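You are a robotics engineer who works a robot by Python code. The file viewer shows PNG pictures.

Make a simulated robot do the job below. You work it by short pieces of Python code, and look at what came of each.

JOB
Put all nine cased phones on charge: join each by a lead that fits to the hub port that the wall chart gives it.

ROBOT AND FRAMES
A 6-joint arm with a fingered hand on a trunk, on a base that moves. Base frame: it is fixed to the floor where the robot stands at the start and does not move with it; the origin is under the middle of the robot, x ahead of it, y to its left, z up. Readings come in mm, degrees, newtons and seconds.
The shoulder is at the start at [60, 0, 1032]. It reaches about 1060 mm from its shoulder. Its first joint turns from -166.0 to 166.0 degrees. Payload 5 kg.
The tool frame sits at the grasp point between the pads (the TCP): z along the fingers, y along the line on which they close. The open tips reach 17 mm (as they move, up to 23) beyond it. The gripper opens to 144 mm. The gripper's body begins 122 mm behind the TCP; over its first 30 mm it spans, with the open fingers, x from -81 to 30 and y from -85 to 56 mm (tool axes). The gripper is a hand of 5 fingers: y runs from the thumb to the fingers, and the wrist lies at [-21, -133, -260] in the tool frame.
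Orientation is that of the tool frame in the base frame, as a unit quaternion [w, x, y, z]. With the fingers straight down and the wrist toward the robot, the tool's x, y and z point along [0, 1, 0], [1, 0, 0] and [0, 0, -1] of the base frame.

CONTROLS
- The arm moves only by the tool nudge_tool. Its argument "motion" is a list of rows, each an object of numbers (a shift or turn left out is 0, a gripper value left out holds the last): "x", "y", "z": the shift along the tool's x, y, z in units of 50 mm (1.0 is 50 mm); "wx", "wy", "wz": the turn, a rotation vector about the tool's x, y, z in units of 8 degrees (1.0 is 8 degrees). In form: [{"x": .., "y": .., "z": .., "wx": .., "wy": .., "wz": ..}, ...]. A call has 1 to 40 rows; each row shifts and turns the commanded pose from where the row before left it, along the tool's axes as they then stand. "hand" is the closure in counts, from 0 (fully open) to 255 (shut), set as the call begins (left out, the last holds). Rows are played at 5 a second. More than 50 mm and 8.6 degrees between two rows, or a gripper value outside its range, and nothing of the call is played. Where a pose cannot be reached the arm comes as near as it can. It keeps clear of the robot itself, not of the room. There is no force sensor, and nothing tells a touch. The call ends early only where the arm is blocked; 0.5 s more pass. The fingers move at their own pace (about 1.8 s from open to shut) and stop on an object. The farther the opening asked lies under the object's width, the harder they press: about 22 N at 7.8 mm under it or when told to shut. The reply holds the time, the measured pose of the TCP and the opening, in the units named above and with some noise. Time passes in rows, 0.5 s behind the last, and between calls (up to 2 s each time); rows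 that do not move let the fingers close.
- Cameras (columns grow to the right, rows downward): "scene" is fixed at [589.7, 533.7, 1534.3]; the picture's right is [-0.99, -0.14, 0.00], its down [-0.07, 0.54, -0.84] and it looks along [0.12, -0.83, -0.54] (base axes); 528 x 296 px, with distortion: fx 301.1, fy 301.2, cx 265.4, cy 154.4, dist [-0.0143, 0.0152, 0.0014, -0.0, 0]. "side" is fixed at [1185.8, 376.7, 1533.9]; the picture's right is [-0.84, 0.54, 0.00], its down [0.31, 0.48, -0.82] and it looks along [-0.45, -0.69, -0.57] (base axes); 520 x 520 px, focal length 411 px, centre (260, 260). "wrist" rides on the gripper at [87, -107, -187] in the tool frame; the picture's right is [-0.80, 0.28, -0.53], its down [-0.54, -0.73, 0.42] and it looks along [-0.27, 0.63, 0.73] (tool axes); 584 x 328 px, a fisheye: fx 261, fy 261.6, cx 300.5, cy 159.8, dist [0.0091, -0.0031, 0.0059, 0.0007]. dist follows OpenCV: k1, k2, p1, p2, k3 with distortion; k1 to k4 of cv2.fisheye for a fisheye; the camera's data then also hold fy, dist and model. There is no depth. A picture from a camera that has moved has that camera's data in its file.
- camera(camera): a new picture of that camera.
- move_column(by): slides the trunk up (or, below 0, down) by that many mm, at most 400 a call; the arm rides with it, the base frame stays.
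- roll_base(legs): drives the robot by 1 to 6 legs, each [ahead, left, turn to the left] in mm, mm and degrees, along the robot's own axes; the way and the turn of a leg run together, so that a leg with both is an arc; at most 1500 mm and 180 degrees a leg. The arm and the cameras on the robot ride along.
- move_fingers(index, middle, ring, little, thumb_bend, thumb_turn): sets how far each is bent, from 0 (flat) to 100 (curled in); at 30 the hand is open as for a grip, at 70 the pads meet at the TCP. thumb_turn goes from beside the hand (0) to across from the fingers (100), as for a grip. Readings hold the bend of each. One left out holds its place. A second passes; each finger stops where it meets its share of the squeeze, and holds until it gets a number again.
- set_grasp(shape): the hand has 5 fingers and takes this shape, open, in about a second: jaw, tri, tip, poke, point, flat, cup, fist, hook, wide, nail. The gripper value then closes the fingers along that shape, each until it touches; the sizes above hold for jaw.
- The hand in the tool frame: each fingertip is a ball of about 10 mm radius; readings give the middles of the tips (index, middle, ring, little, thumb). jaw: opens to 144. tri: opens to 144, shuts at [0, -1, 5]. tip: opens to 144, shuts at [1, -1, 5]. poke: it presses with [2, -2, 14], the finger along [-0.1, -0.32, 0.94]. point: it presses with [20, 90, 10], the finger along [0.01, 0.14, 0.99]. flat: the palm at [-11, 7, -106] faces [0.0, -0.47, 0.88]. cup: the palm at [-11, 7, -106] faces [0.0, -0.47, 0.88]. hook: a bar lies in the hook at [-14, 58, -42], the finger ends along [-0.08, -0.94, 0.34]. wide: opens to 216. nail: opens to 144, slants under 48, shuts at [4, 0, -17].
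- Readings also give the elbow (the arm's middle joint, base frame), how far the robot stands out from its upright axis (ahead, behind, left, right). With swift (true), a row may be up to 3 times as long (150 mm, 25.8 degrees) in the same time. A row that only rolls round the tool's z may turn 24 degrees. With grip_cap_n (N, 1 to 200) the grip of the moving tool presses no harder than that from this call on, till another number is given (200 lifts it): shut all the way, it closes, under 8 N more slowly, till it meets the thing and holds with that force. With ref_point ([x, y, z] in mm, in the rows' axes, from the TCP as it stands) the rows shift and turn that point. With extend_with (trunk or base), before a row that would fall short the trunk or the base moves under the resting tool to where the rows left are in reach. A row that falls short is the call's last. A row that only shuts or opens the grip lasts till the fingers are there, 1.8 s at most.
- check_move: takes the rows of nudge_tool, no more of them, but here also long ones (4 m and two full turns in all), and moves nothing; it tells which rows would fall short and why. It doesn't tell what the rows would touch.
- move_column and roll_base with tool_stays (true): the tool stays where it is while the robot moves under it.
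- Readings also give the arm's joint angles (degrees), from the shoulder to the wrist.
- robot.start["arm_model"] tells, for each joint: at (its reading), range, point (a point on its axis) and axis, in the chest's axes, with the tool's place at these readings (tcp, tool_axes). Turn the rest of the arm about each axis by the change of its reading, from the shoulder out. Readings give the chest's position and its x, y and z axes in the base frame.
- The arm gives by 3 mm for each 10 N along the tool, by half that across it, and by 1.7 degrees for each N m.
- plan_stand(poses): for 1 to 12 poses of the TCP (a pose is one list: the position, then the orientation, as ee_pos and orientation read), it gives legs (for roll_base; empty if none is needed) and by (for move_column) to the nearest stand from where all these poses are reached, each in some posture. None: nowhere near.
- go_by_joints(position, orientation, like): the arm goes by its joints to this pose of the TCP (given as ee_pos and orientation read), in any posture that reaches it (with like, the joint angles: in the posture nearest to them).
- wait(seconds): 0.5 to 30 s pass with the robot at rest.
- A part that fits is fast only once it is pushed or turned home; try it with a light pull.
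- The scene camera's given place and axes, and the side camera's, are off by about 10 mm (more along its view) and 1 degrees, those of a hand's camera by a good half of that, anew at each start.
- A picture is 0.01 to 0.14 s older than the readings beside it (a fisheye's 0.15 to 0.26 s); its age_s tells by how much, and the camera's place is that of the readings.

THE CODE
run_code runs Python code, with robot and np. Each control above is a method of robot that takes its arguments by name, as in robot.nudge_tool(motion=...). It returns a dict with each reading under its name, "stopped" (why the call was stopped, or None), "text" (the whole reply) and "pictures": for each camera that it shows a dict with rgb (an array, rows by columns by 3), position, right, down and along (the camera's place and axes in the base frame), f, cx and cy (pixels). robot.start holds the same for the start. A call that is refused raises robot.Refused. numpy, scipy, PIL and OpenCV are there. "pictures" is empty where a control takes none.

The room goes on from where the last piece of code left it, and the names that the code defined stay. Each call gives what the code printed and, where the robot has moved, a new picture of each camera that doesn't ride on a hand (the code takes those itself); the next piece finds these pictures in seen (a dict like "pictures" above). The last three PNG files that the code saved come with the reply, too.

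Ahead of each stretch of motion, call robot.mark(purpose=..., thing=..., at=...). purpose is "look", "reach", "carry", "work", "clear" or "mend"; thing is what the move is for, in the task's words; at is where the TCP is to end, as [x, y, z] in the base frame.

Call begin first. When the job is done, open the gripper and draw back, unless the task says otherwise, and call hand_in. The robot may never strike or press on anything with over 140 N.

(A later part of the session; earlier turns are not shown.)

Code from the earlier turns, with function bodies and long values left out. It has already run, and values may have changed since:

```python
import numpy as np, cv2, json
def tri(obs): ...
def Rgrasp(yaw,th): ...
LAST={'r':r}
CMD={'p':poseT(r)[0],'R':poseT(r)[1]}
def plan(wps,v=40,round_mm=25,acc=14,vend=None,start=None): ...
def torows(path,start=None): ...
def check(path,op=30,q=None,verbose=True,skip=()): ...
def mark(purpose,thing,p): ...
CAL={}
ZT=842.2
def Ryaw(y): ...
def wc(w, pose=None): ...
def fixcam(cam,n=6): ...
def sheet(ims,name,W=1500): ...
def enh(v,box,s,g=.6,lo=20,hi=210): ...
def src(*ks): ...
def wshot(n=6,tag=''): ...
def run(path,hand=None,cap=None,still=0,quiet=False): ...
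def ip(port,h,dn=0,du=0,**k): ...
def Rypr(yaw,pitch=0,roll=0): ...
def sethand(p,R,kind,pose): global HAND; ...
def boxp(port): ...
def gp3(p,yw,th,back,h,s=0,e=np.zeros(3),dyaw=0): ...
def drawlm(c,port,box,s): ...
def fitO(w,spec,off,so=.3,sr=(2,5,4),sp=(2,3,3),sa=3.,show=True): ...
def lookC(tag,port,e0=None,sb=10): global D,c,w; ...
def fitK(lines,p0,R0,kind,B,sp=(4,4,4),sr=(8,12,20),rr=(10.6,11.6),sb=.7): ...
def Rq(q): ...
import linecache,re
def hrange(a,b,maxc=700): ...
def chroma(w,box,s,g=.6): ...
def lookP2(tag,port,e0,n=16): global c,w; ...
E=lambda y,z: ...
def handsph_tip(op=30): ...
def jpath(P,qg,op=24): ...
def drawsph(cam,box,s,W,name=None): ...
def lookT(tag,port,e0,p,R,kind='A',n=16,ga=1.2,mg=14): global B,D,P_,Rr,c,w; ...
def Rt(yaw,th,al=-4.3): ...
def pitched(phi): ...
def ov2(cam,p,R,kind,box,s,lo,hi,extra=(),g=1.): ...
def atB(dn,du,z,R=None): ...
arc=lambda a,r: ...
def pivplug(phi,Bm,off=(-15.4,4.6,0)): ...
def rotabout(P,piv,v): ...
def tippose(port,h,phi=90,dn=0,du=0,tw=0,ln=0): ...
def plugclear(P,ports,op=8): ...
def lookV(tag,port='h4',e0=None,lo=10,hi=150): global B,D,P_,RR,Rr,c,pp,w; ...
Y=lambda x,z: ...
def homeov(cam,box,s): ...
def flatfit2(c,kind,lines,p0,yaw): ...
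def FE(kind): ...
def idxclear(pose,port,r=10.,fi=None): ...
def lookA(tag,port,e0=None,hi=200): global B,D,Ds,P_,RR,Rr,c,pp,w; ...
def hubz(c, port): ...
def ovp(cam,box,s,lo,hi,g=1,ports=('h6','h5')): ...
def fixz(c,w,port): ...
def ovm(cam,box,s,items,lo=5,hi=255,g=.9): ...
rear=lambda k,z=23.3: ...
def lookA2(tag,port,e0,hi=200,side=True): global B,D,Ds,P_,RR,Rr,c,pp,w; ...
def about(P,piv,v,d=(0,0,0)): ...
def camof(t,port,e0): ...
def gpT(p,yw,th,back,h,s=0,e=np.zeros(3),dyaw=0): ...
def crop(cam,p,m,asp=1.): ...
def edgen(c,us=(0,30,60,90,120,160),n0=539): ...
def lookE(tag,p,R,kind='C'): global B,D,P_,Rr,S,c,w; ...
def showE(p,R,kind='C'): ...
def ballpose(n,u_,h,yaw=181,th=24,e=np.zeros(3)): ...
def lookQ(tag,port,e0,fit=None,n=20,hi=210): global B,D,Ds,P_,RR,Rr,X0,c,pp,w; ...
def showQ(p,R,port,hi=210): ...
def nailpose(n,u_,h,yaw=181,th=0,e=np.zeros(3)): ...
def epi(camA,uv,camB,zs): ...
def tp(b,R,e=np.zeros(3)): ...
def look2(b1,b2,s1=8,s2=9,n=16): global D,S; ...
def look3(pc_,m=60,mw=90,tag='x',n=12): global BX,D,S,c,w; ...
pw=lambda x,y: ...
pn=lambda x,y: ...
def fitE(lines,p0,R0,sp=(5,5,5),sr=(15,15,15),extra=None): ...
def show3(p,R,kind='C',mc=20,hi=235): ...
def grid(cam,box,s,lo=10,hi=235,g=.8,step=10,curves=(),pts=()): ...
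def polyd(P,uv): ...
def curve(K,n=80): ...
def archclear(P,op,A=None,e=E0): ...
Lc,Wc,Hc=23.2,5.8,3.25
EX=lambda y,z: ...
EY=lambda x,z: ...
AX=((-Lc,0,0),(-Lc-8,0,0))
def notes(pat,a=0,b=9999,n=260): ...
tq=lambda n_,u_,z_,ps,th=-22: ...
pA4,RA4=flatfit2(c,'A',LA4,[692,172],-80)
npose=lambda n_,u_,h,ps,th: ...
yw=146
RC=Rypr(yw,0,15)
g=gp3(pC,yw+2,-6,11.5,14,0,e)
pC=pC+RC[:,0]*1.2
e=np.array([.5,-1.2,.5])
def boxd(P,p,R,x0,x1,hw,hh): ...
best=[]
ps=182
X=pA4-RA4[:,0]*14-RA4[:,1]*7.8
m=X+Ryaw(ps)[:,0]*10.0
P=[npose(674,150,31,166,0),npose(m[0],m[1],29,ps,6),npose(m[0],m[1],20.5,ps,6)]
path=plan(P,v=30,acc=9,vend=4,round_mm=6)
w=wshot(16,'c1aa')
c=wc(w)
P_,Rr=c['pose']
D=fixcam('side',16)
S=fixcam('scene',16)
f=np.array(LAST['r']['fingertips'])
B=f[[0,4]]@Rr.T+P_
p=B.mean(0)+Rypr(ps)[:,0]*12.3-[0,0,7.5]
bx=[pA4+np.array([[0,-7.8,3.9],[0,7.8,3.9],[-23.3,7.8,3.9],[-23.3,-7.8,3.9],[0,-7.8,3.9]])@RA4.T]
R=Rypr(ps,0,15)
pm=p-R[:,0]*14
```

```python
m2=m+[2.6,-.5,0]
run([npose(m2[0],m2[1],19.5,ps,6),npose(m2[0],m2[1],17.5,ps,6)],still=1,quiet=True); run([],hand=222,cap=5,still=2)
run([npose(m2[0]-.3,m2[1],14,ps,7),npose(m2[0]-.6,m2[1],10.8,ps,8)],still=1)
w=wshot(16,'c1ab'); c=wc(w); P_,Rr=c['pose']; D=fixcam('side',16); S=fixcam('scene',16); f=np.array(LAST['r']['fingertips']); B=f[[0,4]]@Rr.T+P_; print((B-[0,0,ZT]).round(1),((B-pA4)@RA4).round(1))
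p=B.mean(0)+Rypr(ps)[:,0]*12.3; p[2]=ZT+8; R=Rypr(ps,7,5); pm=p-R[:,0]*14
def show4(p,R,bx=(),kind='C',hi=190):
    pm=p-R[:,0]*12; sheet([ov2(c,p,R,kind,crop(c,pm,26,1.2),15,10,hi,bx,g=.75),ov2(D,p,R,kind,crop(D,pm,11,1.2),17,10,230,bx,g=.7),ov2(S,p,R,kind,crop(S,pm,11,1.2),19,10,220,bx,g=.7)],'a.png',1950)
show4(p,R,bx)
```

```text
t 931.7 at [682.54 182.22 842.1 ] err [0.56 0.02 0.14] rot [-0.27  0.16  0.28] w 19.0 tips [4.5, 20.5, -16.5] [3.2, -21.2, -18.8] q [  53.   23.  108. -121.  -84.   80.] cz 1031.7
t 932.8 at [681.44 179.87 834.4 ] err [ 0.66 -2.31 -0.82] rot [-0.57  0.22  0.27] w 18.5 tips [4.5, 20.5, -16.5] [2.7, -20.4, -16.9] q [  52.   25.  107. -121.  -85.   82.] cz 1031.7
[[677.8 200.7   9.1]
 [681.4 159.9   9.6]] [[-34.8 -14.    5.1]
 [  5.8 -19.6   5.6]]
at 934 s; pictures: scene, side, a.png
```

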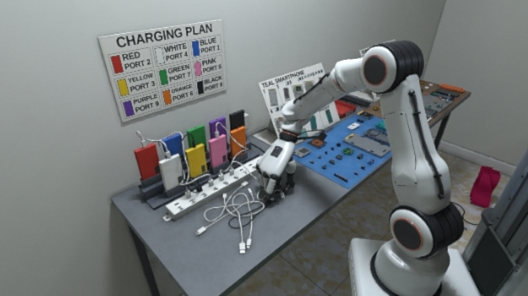

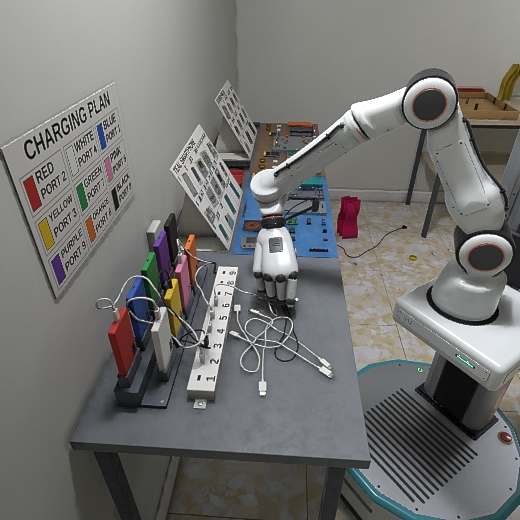

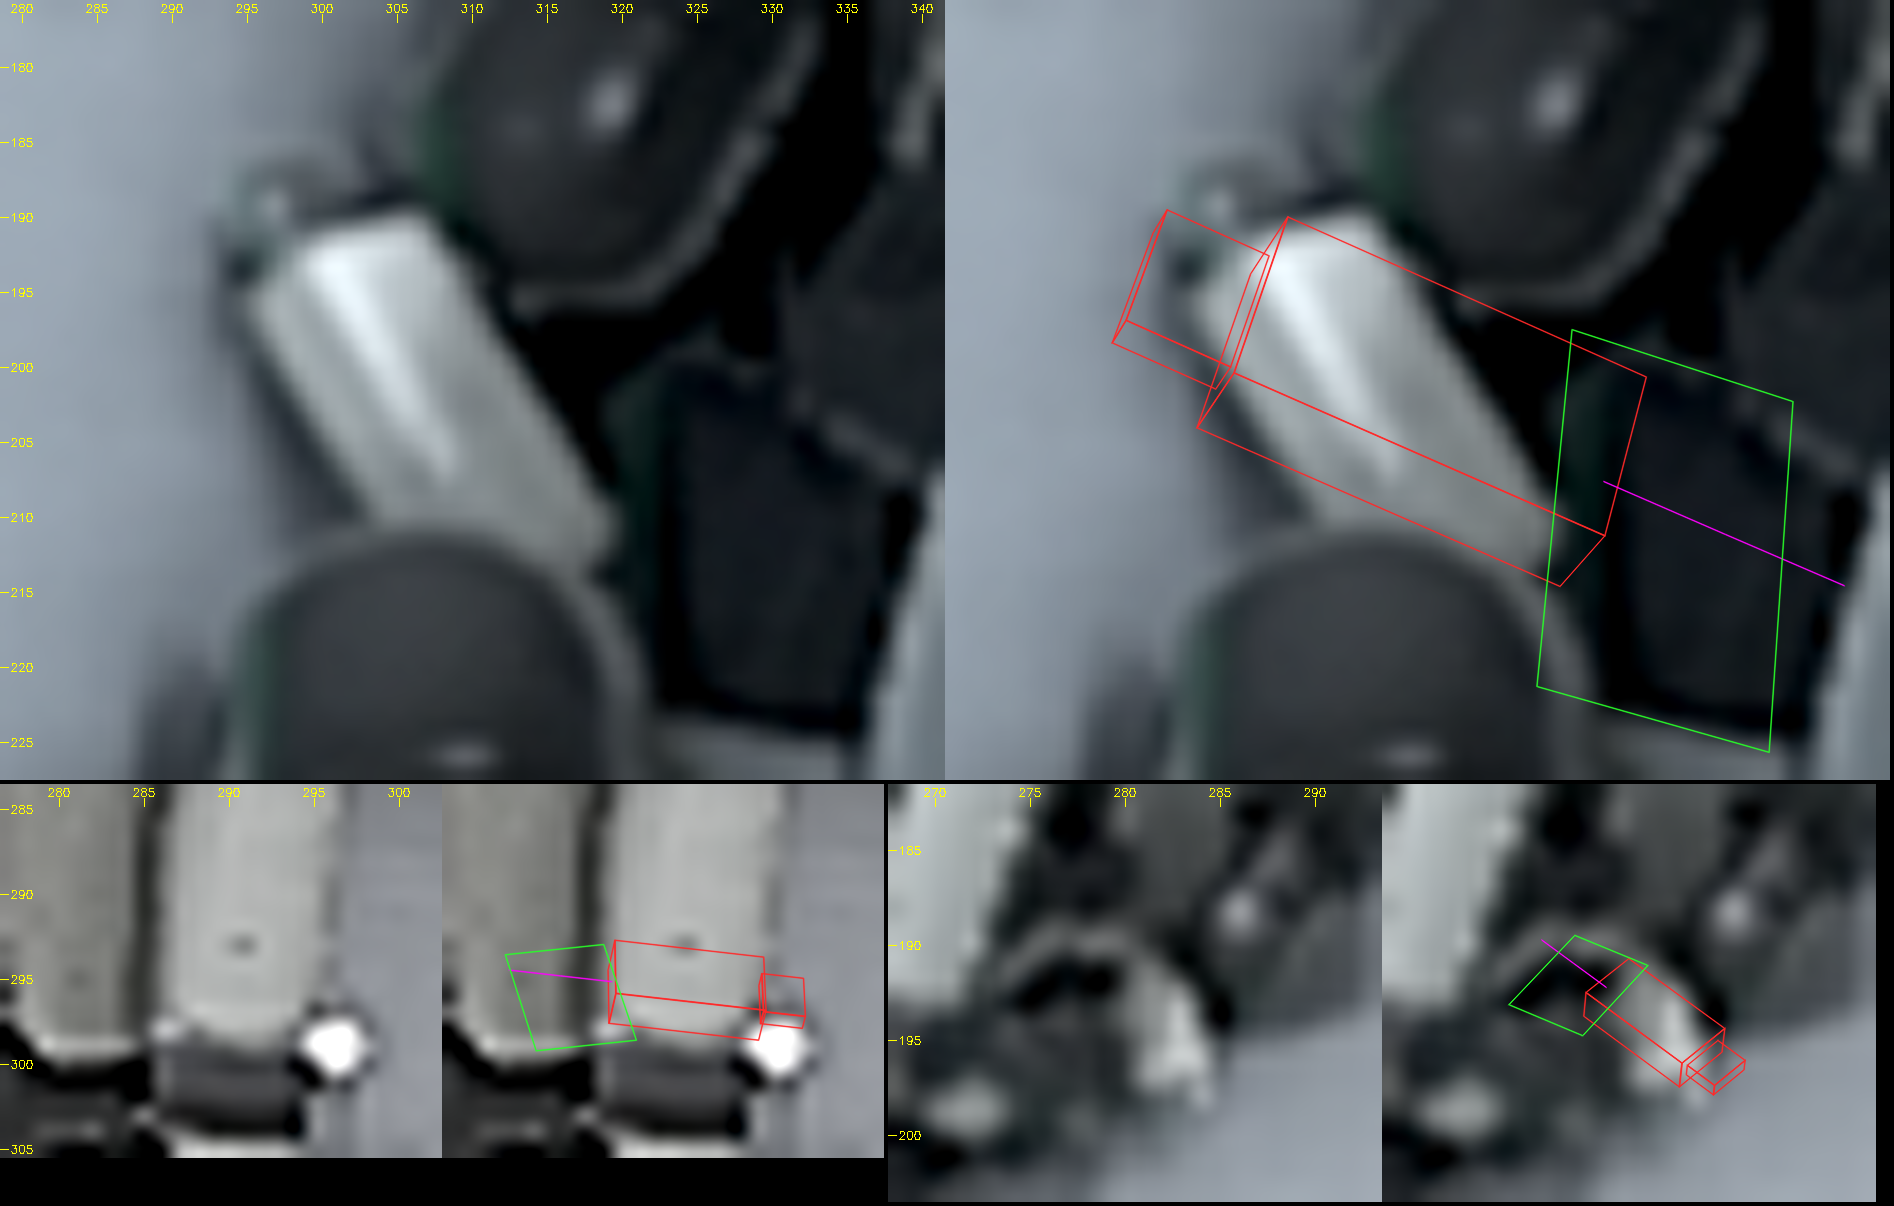

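```python
w=wshot(24,'c1ab'); c=wc(w); D=fixcam('side',24); S=fixcam('scene',30)
for nm,a,b,d in [('tip',(296.3,299),(283.8,197.8),(298.3,189.5))]:
    X,res=tri([(D,a),(S,b),(c,d)]); print(nm,(X-[0,0,ZT]).round(1),np.round(res,1).tolist())
L=[(c,*EY(-.3,Hc-.3),(306,189.6),.4),(c,*EY(-.3,Hc-.3),(299.7,191.3),.4),(c,*EX(-Wc+.4,Hc-.4),(309,192.5),.4),(c,*EX(-Wc+.4,Hc-.4),(319,207.5),.4),(c,*EX(Wc-.4,-Hc+.4),(295.7,198),.4),(c,*EX(Wc-.4,-Hc+.4),(303,209.5),.4),
   (c,(0,Wc-.3,-Hc),(0,Wc-.3,Hc),(296.3,194),.5),(c,*EX(Wc-.6,Hc-.5),(301,194),.6),(c,*EX(Wc-.6,Hc-.5),(308.3,206),.6),(c,*EY(-Lc+.8,Hc-.4),(319.3,211.8),.6),
   (S,*EX(Wc-.6,Hc-.5),(283.2,195),.4),(S,*EX(-Wc+.4,Hc-.4),(280.1,196),.5),(S,*EY(0,Hc-.4),(281.5,197.2),.5),(S,(0,0,0),(6,0,0),(284,198),.5),(D,(0,0,1),(6,0,1),(296.3,299),.4),(D,(4.5,-4,1),(4.5,4,1),(296.3,299),.5)]
pC,RC=fitE(L,np.array([672,186,ZT+6]),Rypr(147,8,15)); print('balls',((B-pC)@RC).round(1),[round((pC-RC[:,0]*k)[2]-ZT,1) for k in(-6.5,0,8,12,16,23.2)],'low',min((pC+RC@[0,a,-3.25])[2]-ZT for a in(-4.3,4.3)))
show4(pC,RC,bx)
```

```text
tip [664.5 187.3   5.7] [[0.1, -0.3], [-0.4, 0.0], [-1.0, 0.2]]
v [-3.7  0.9 -0.1  1.9  2.4 -3.3] sd [0.4 0.6 0.8 3.6 4.6 2.8] res [-0.   0.9 -0.5 -0.8  2.6  2.8  0.  -1.  -0.3 -2.2 -1.2 -1.3  0.5 -2.1 -0.2 -0. ]
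p [668.3 186.9   5.9] ypr [143.7   4.9  14.8]
balls [[  0.2 -15.4   7.4]
 [-26.7  13.9  -2.3]] [np.float64(5.3), np.float64(5.9), np.float64(6.6), np.float64(6.9), np.float64(7.3), np.float64(7.9)] low 1.6723067921185475
at 934 s; pictures: a.png
```

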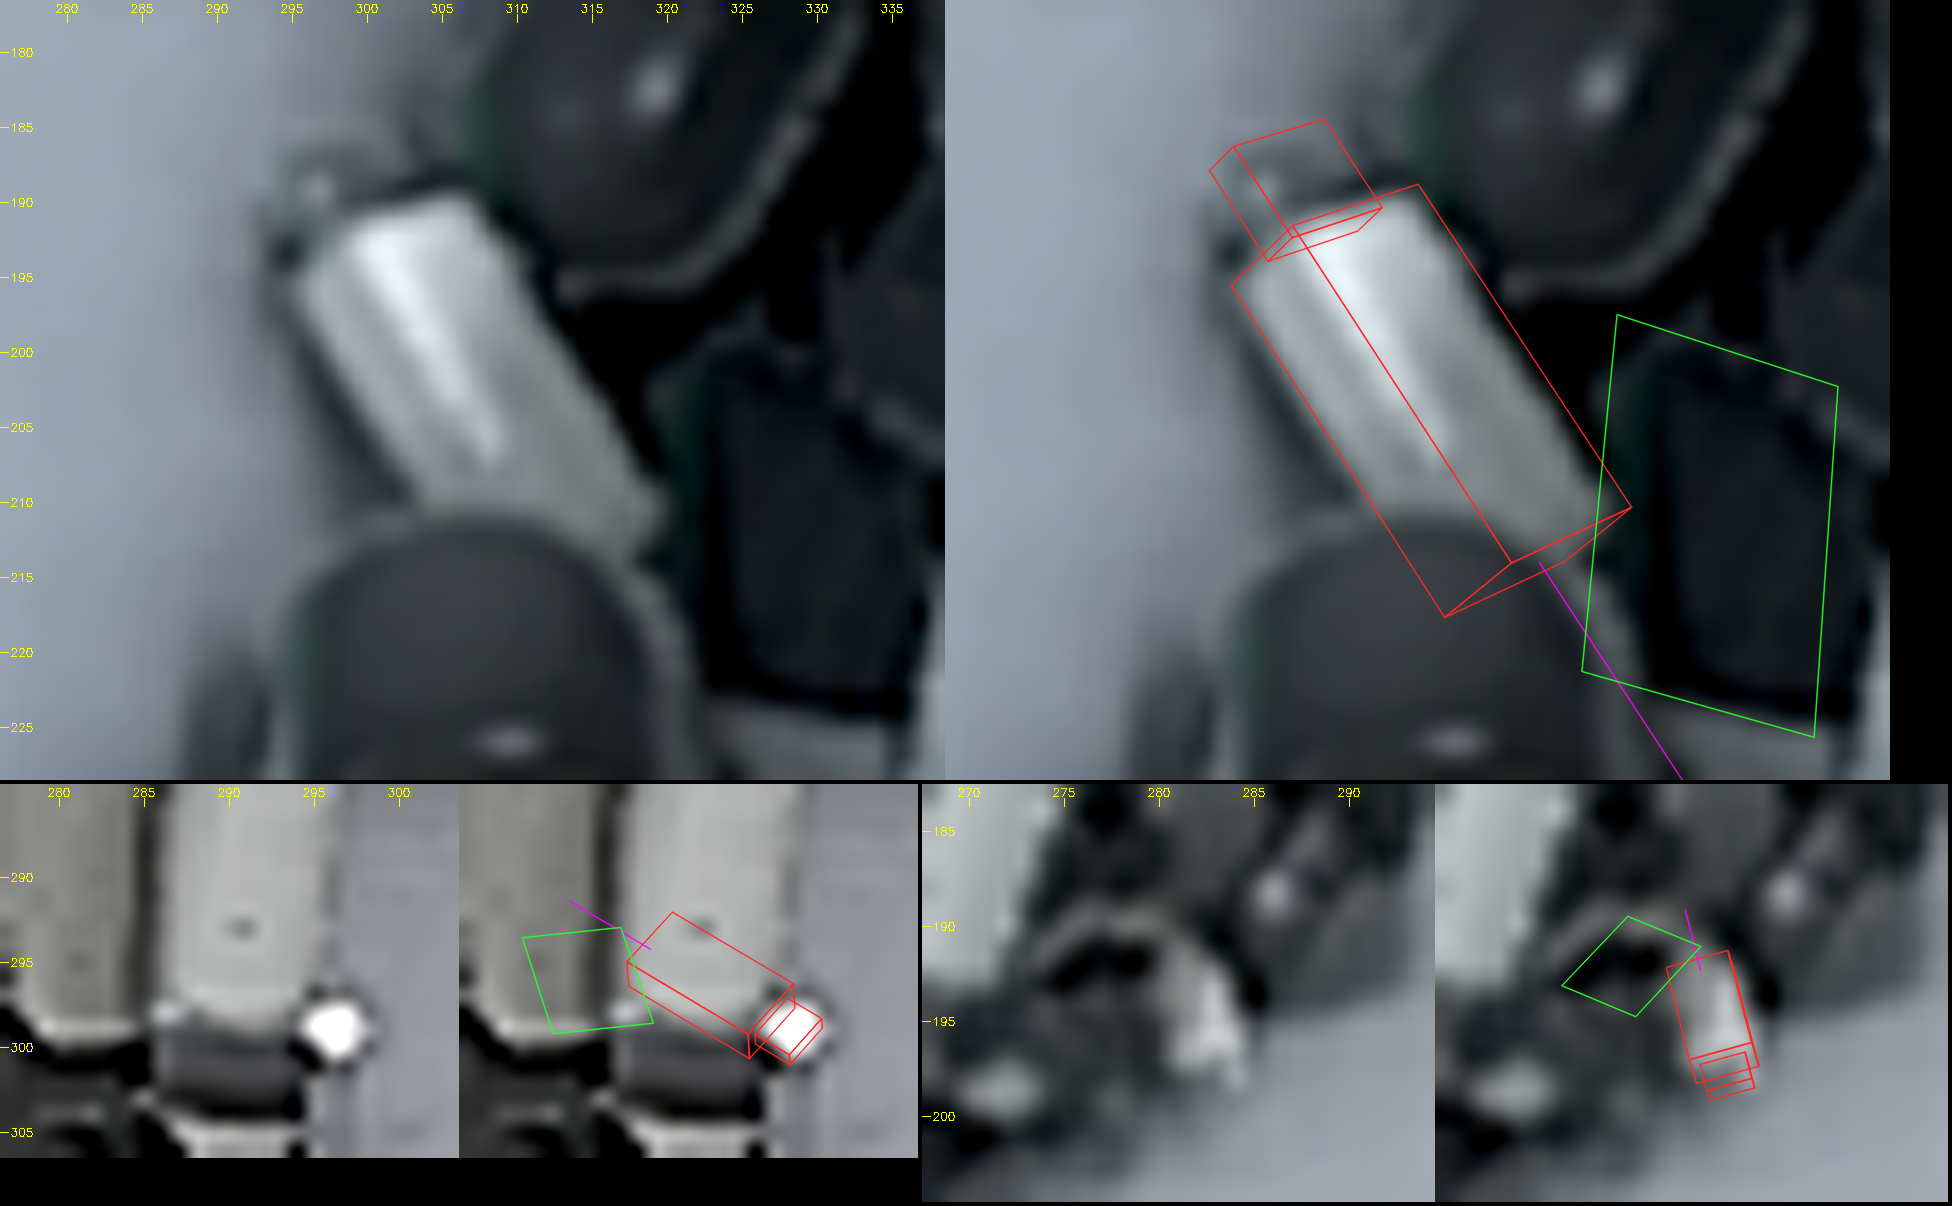

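```python
m3=pC-RC[:,0]*11.5
P=[npose(m3[0]+.5,m3[1],11.3,166,7),npose(m3[0],m3[1],11.0,150,6)]; path=plan(P,v=40,acc=14,vend=10); run(path,still=1)
w=wshot(16,'c1ac'); c=wc(w); P_,Rr=c['pose']; D=fixcam('side',16); S=fixcam('scene',16); f=np.array(LAST['r']['fingertips']); B=f[[0,4]]@Rr.T+P_; print((B-[0,0,ZT]).round(1),((B-pC)@RC).round(1)); show4(pC,RC,bx)
```

```text
t 935.8 at [677.9  179.06 835.9 ] err [-0.33 -1.51  0.44] rot [-0.13  0.27  0.08] w 18.9 tips [4.5, 20.5, -16.5] [3.0, -20.0, -18.5] q [  57.   14.  123. -114.  -63.   86.] cz 1031.7
[[685.6 198.2  11. ]
 [667.  162.2  13. ]] [[ -7.6 -17.6   9.3]
 [-14.1  21.4   0.4]]
at 936 s; pictures: scene, side, a.png
```

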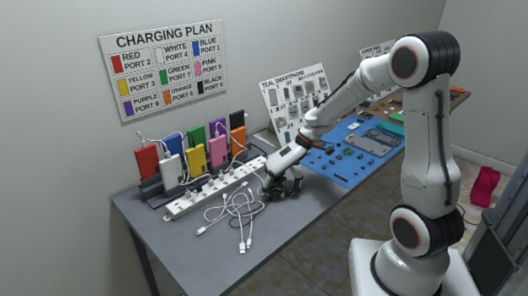

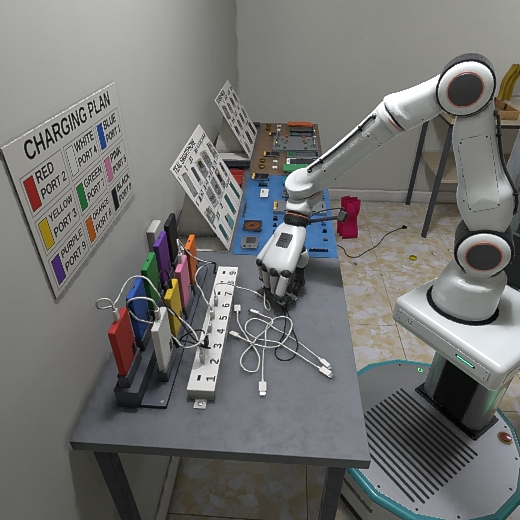

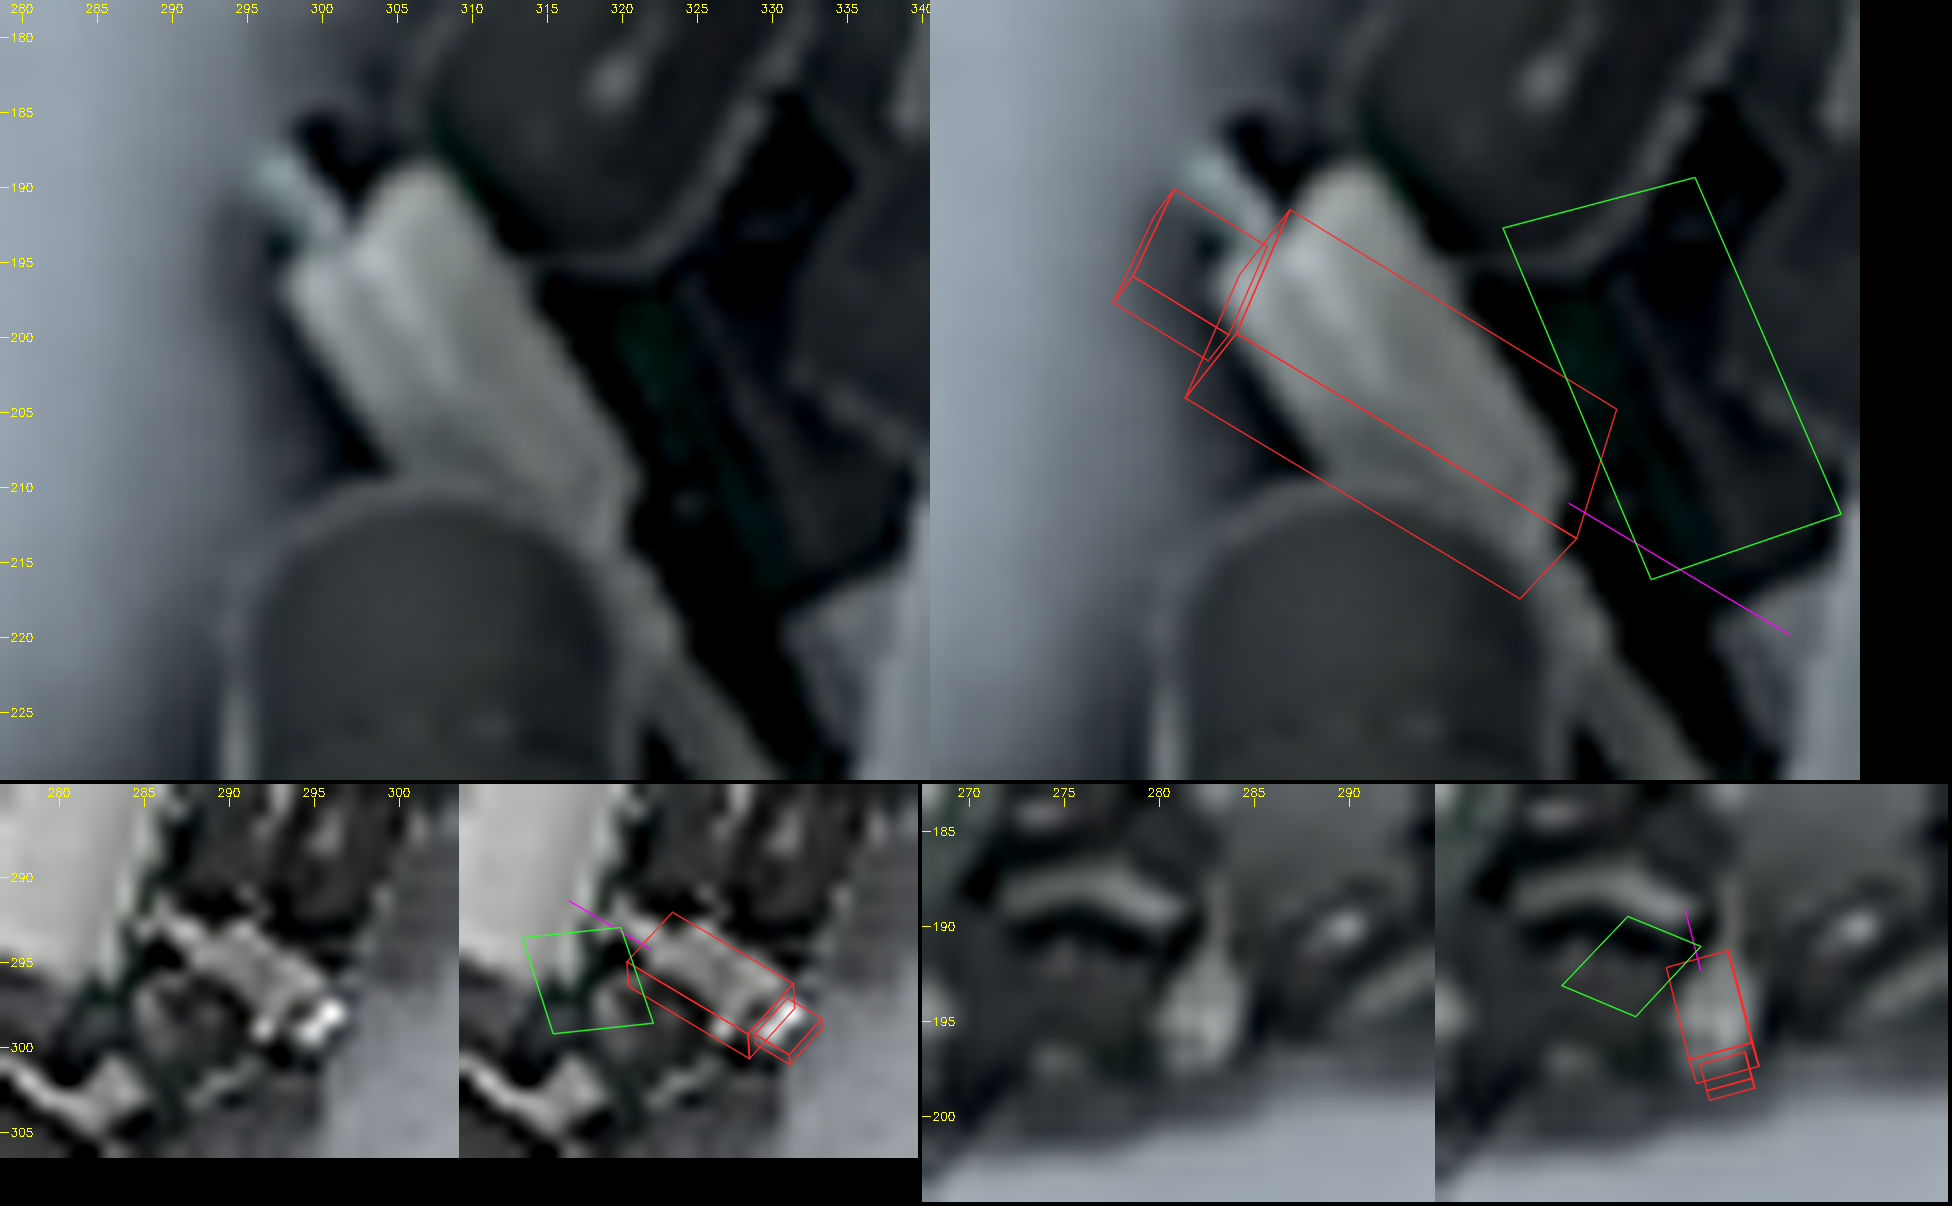

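```python
run([npose(m3[0]+1,m3[1]-.5,9.3,145,6)],still=1,quiet=True); run([],hand=255,cap=7,still=4)
w=wshot(12,'c1ad'); cu=wc(w)
mark('carry','phone plug to the orange phone',CAL['X']['orange']+[0,0,20])
run([(CMD['p']+[0,-z_*.3,z_],CMD['R']) for z_ in(3,8,16,26)],still=1)
w=wshot(20,'c1ae'); c=wc(w); P_,Rr=c['pose']; D=fixcam('side',20); S=fixcam('scene',20); f=np.array(LAST['r']['fingertips']); B=f[[0,4]]@Rr.T+P_; print((B-[0,0,ZT]).round(1))
p=B.mean(0)+Rypr(145)[:,0]*11-[0,0,3]; R=Rypr(145,0,15); pm=p-R[:,0]*10
sheet([grid(cu,(283,180,333,225),13,hi=190,step=5),ov2(c,p,R,'C',(283,180,333,225),13,10,190,g=.75),ov2(D,p,R,'C',crop(D,pm,11,1.2),17,10,230,g=.7),ov2(S,p,R,'C',crop(S,pm,11,1.2),19,10,220,g=.7)],'a.png',1960)
```

```text
t 938.3 at [679.05 178.05 834.  ] err [-0.12 -1.92  0.24] rot [-0.44  0.08  0.06] w 8.5 tips [5.2, 12.9, -15.7] [3.1, -17.1, -17.8] q [  57.   13.  125. -113.  -58.   86.] cz 1031.7
t 939.6 at [677.97 171.06 858.4 ] err [-1.2  -1.11 -1.36] rot [-0.44  0.08  0.06] w 8.5 tips [5.2, 12.9, -15.7] [3.1, -17.1, -17.8] q [  58.   10.  124. -115.  -62.   90.] cz 1031.7
[[683.2 184.2  33. ]
 [667.9 158.2  35.1]]
at 940 s; pictures: scene, side, a.png
```

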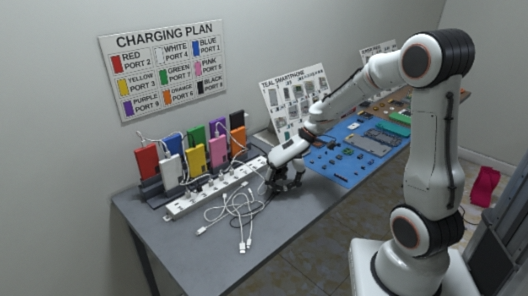

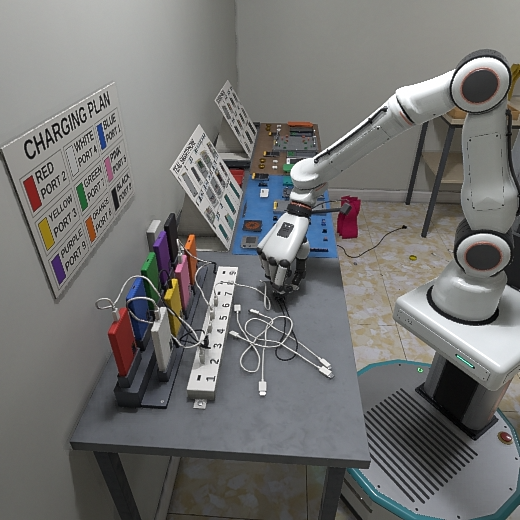

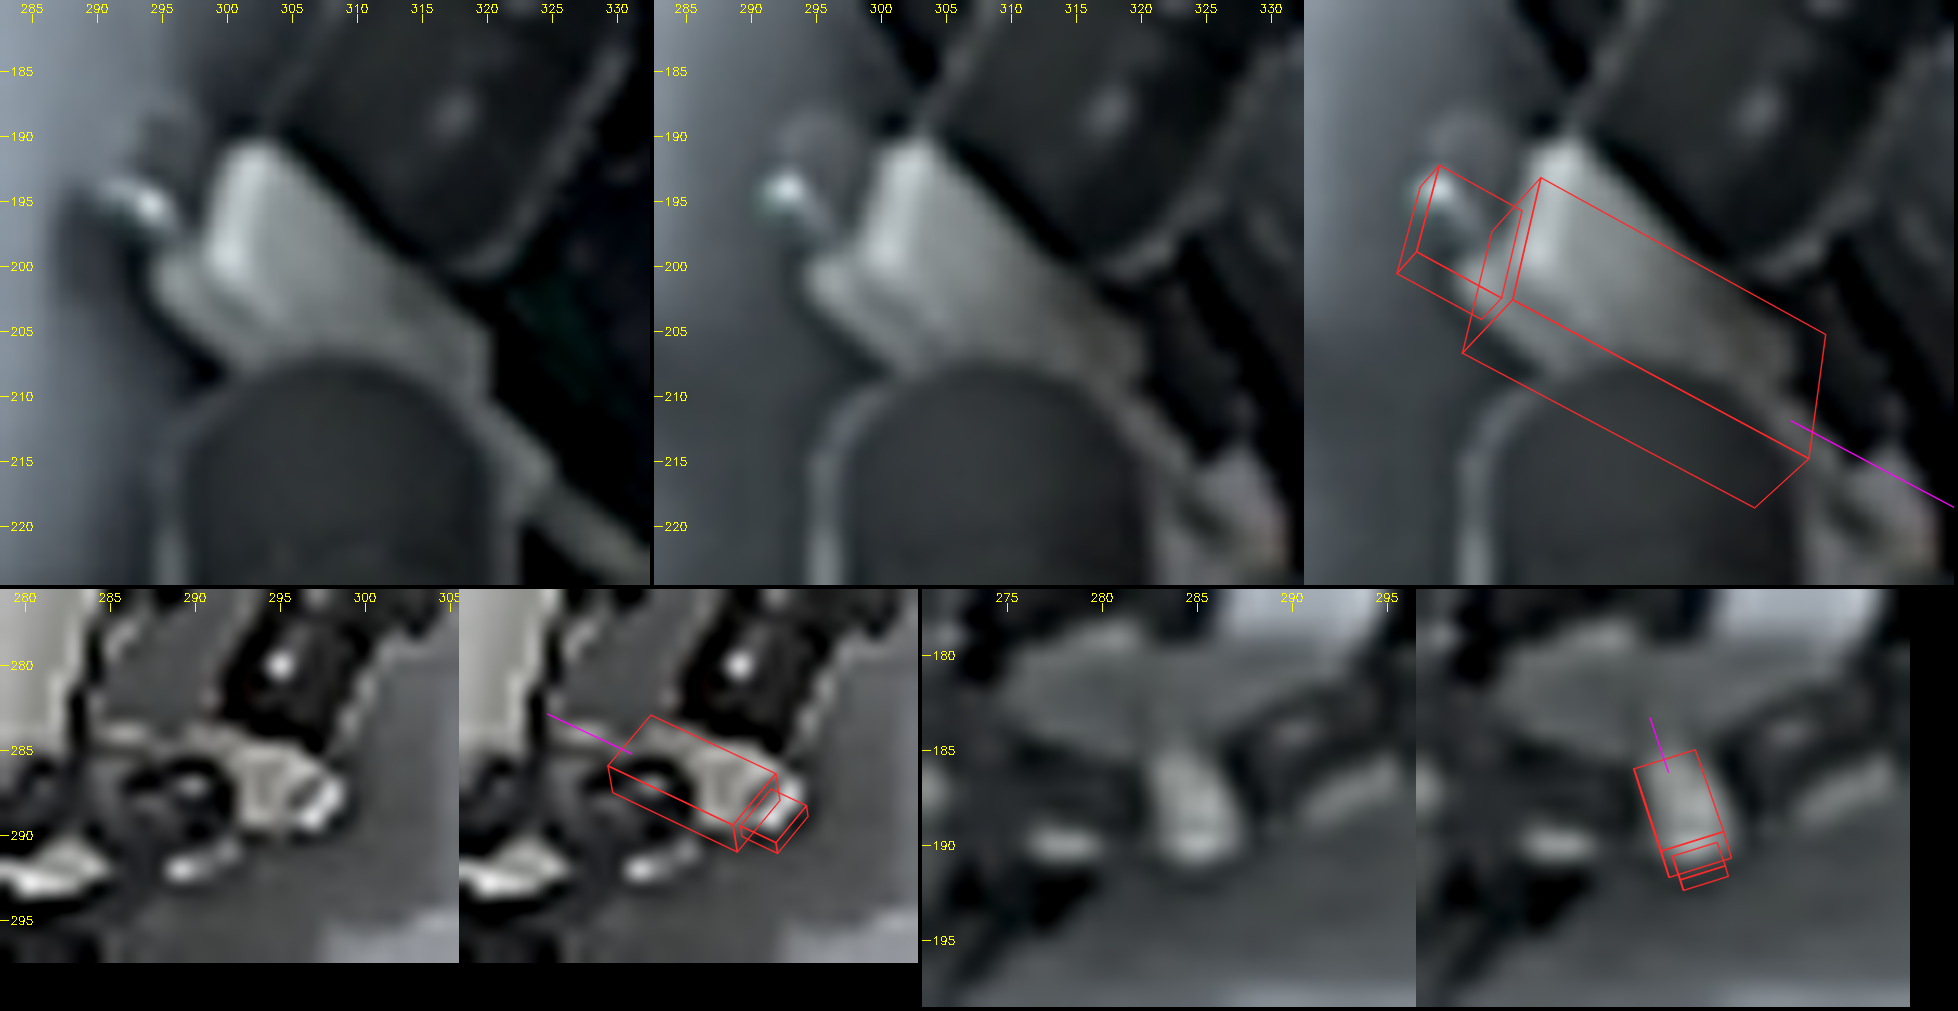

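```python
L=[(c,*EY(-.3,Hc-.3),(300.3,191.5),.4),(c,*EY(-.3,Hc-.3),(298.6,199),.4),(c,*EX(-Wc+.4,Hc-.4),(305,191.8),.4),(c,*EX(-Wc+.4,Hc-.4),(319,204),.5),(c,*EX(Wc-.4,-Hc+.4),(296,204.3),.4),(c,*EX(Wc-.4,-Hc+.4),(301,208.3),.4),
   (c,(0,Wc-.3,-Hc),(0,Wc-.3,Hc),(295.5,199.2),.5),(c,*EX(Wc-.6,Hc-.5),(300.5,200.7),.6),(c,*EY(-Lc+.8,Hc-.4),(320.5,208),.6),(c,*AX,(323,215.3),.6),(c,*AX,(326,218),.8),(c,*EX(4,0),(292.8,194.2),.7),
   (D,(5.5,-4,1),(5.5,4,1),(297.5,288.2),.4),(D,(0,0,1),(6,0,1),(297.5,288.2),.4),(D,*AX,(286,284),.5),(S,(0,0,3),(-20,0,3),(284.9,187.5),.5),(S,(6,-4,0),(6,4,0),(285,190.8),.6)]
pC,RC=fitE(L,p,Rypr(140,-6,10)); print('balls',((B-pC)@RC).round(1)); sethand(pC,RC,'C',c['pose']); show4(pC,RC)
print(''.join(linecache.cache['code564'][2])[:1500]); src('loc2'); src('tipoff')
```

```text
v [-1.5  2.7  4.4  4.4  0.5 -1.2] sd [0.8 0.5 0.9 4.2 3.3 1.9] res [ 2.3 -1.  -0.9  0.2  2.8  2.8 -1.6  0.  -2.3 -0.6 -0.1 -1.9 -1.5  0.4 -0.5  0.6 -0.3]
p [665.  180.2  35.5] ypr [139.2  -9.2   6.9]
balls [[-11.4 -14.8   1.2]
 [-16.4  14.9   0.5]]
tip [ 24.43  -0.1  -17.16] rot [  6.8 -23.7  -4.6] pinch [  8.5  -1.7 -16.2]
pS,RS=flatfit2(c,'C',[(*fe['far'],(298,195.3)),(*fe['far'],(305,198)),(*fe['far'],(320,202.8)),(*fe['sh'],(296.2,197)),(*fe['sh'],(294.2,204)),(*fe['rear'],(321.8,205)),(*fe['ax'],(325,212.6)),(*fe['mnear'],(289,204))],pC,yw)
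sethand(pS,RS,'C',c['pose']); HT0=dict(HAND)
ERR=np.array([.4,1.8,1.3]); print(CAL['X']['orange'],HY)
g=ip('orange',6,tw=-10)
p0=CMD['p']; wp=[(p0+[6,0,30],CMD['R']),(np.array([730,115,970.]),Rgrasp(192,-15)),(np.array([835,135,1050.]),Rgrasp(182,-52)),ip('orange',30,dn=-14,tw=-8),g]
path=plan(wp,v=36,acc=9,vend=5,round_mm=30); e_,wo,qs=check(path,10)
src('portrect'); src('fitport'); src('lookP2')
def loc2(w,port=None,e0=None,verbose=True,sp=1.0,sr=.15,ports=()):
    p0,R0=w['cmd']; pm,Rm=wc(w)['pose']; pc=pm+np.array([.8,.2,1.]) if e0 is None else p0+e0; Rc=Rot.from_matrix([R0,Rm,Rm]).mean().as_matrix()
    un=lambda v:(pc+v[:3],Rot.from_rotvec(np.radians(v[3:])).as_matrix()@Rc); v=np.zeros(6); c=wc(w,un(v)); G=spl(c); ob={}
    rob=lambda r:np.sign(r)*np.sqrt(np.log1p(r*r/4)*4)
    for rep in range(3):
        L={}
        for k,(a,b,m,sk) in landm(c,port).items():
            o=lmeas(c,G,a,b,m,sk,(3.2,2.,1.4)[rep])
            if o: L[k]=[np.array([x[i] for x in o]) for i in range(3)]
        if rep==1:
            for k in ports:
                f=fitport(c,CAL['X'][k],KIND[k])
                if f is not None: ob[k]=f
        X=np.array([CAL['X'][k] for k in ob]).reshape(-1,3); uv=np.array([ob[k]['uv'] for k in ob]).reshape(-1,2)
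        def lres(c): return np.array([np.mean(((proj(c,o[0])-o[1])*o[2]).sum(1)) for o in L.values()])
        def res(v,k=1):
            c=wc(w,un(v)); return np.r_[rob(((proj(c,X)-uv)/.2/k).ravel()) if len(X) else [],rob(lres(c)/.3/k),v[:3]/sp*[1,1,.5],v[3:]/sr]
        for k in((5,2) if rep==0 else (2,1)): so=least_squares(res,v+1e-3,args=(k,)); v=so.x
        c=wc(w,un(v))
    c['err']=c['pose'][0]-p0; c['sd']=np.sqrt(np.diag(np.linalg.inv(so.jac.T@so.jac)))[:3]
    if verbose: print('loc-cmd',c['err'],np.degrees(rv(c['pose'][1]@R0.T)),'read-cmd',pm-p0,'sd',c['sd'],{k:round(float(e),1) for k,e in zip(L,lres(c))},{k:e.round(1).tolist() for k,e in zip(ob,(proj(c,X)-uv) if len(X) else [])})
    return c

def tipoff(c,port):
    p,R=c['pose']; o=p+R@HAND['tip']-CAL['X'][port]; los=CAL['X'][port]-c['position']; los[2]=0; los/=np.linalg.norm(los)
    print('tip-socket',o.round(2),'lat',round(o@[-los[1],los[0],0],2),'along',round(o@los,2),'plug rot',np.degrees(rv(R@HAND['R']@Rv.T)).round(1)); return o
at 940 s; pictures: a.png
```

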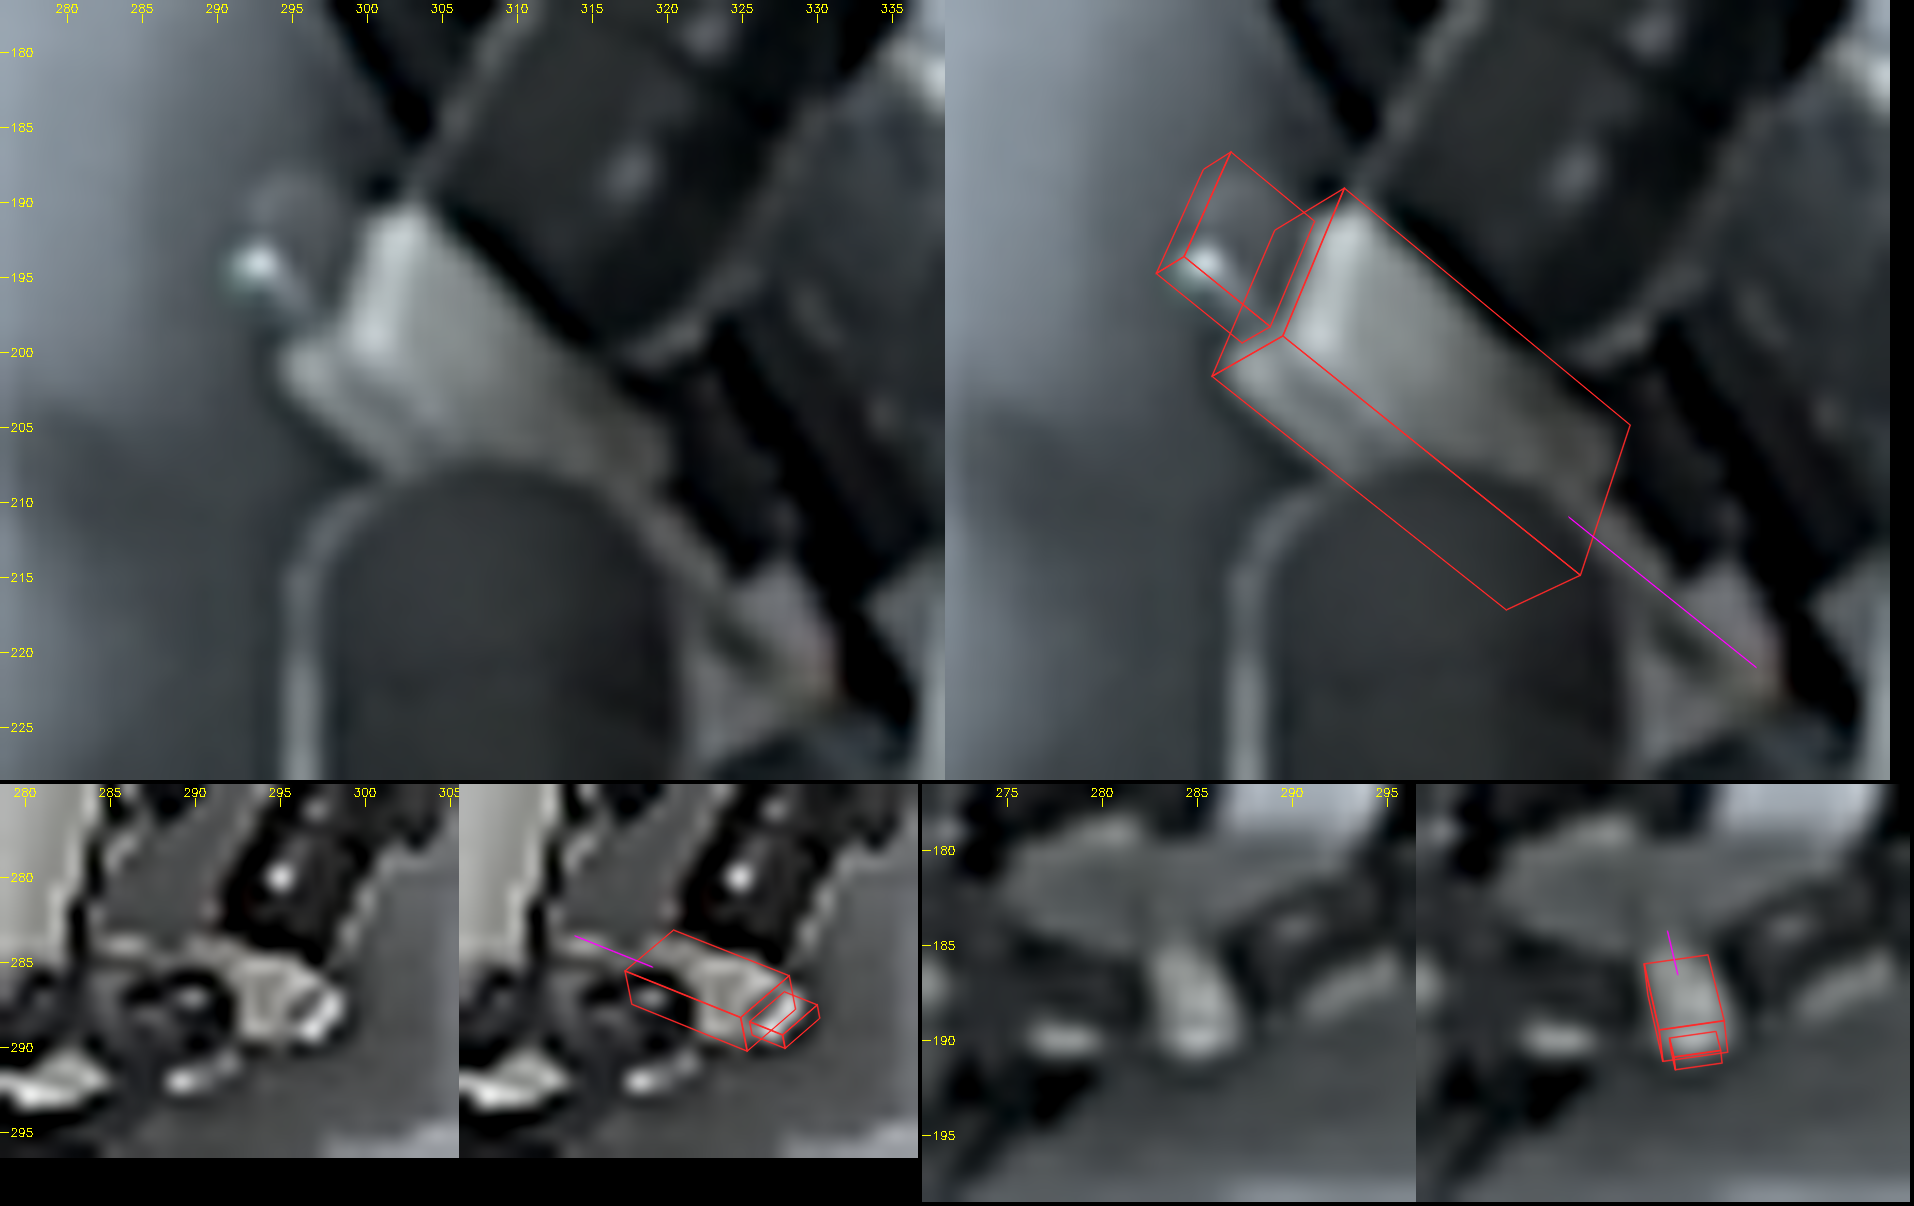

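```python
ERR=np.array([-.2,1.2,1.2]); g=ip('orange',7); print('pitch',np.degrees(np.arcsin(-g[1][2,2])),'yaw',np.degrees(np.arctan2(-g[1][0,1],g[1][1,1])))
p0=CMD['p']; wp=[(p0+[6,-8,35],CMD['R']),(np.array([735,125,975.]),Rgrasp(172,-18)),(np.array([835,135,1055.]),Rgrasp(182,-62)),ip('orange',32,dn=-14),g]
path=plan(wp,v=40,acc=10,vend=5,round_mm=30); e_,wo,qs=check(path,10); rr_=robot.check_move(motion=torows(path))['text']; print(rr_[:60]); assert 'every row' in rr_ and min(wo[k][0] for k in('sign','back','hub','rack'))>8
mark('carry','phone plug to the orange phone',ip('orange',0)[0]); run(path,cap=8,still=1)
RV=[]; lookQ('o1','orange',ERR)
S=fixcam('scene',12); sheet([enh(D,(140,175,270,320),7,g=.75,lo=10,hi=230),enh(S,(190,85,290,200),9,g=.75,lo=10,hi=215)],'b.png',1900)
```

```text
pitch -3.4636590739247306 yaw 5.288244445308227
rows 21 ikerr 0.0 qend [ 59.  28. 111. -45. -87. -33.] qmin [  58.    1.  111. -115.  -87.  -33.] qmax [ 64.  28. 123. -45. -64.  94.] dq [ 1.  5.  3.  7.  4. 11.]
  clear {'table': (31.9, 0, 0), 'front': (9.3, 14, 20), 'back': (38.8, 11, 20)}
every row is in reach
fingertips at the last pose, as now be
t 944.5 at [ 956.44  157.31 1023.6 ] err [ 0.79  0.26 -1.75] rot [-0.45  0.21  0.03] w 5.5 tips [3.6, 13.0, -15.8] [3.7, -16.7, -17.7] q [ 59.  27. 111. -46. -86. -33.] cz 1031.7
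o1 err [0.82 1.33 0.82] sd [0.23 0.18 0.16] read [ 0.8  0.3 -1.7] w 5.5 [  3.6  13.  -15.8] [  3.7 -16.7 -17.7] balls [[-0.3, 15.1, 26.0], [0.6, -14.5, 29.0]] pitch -3.5 yaw 5.5
tip-socket [ 1.06 -0.13  6.64] lat -0.8 along 0.71 plug rot [-0.4 -0.   0.2]
at 944 s; pictures: scene, side, a.png, b.png
```

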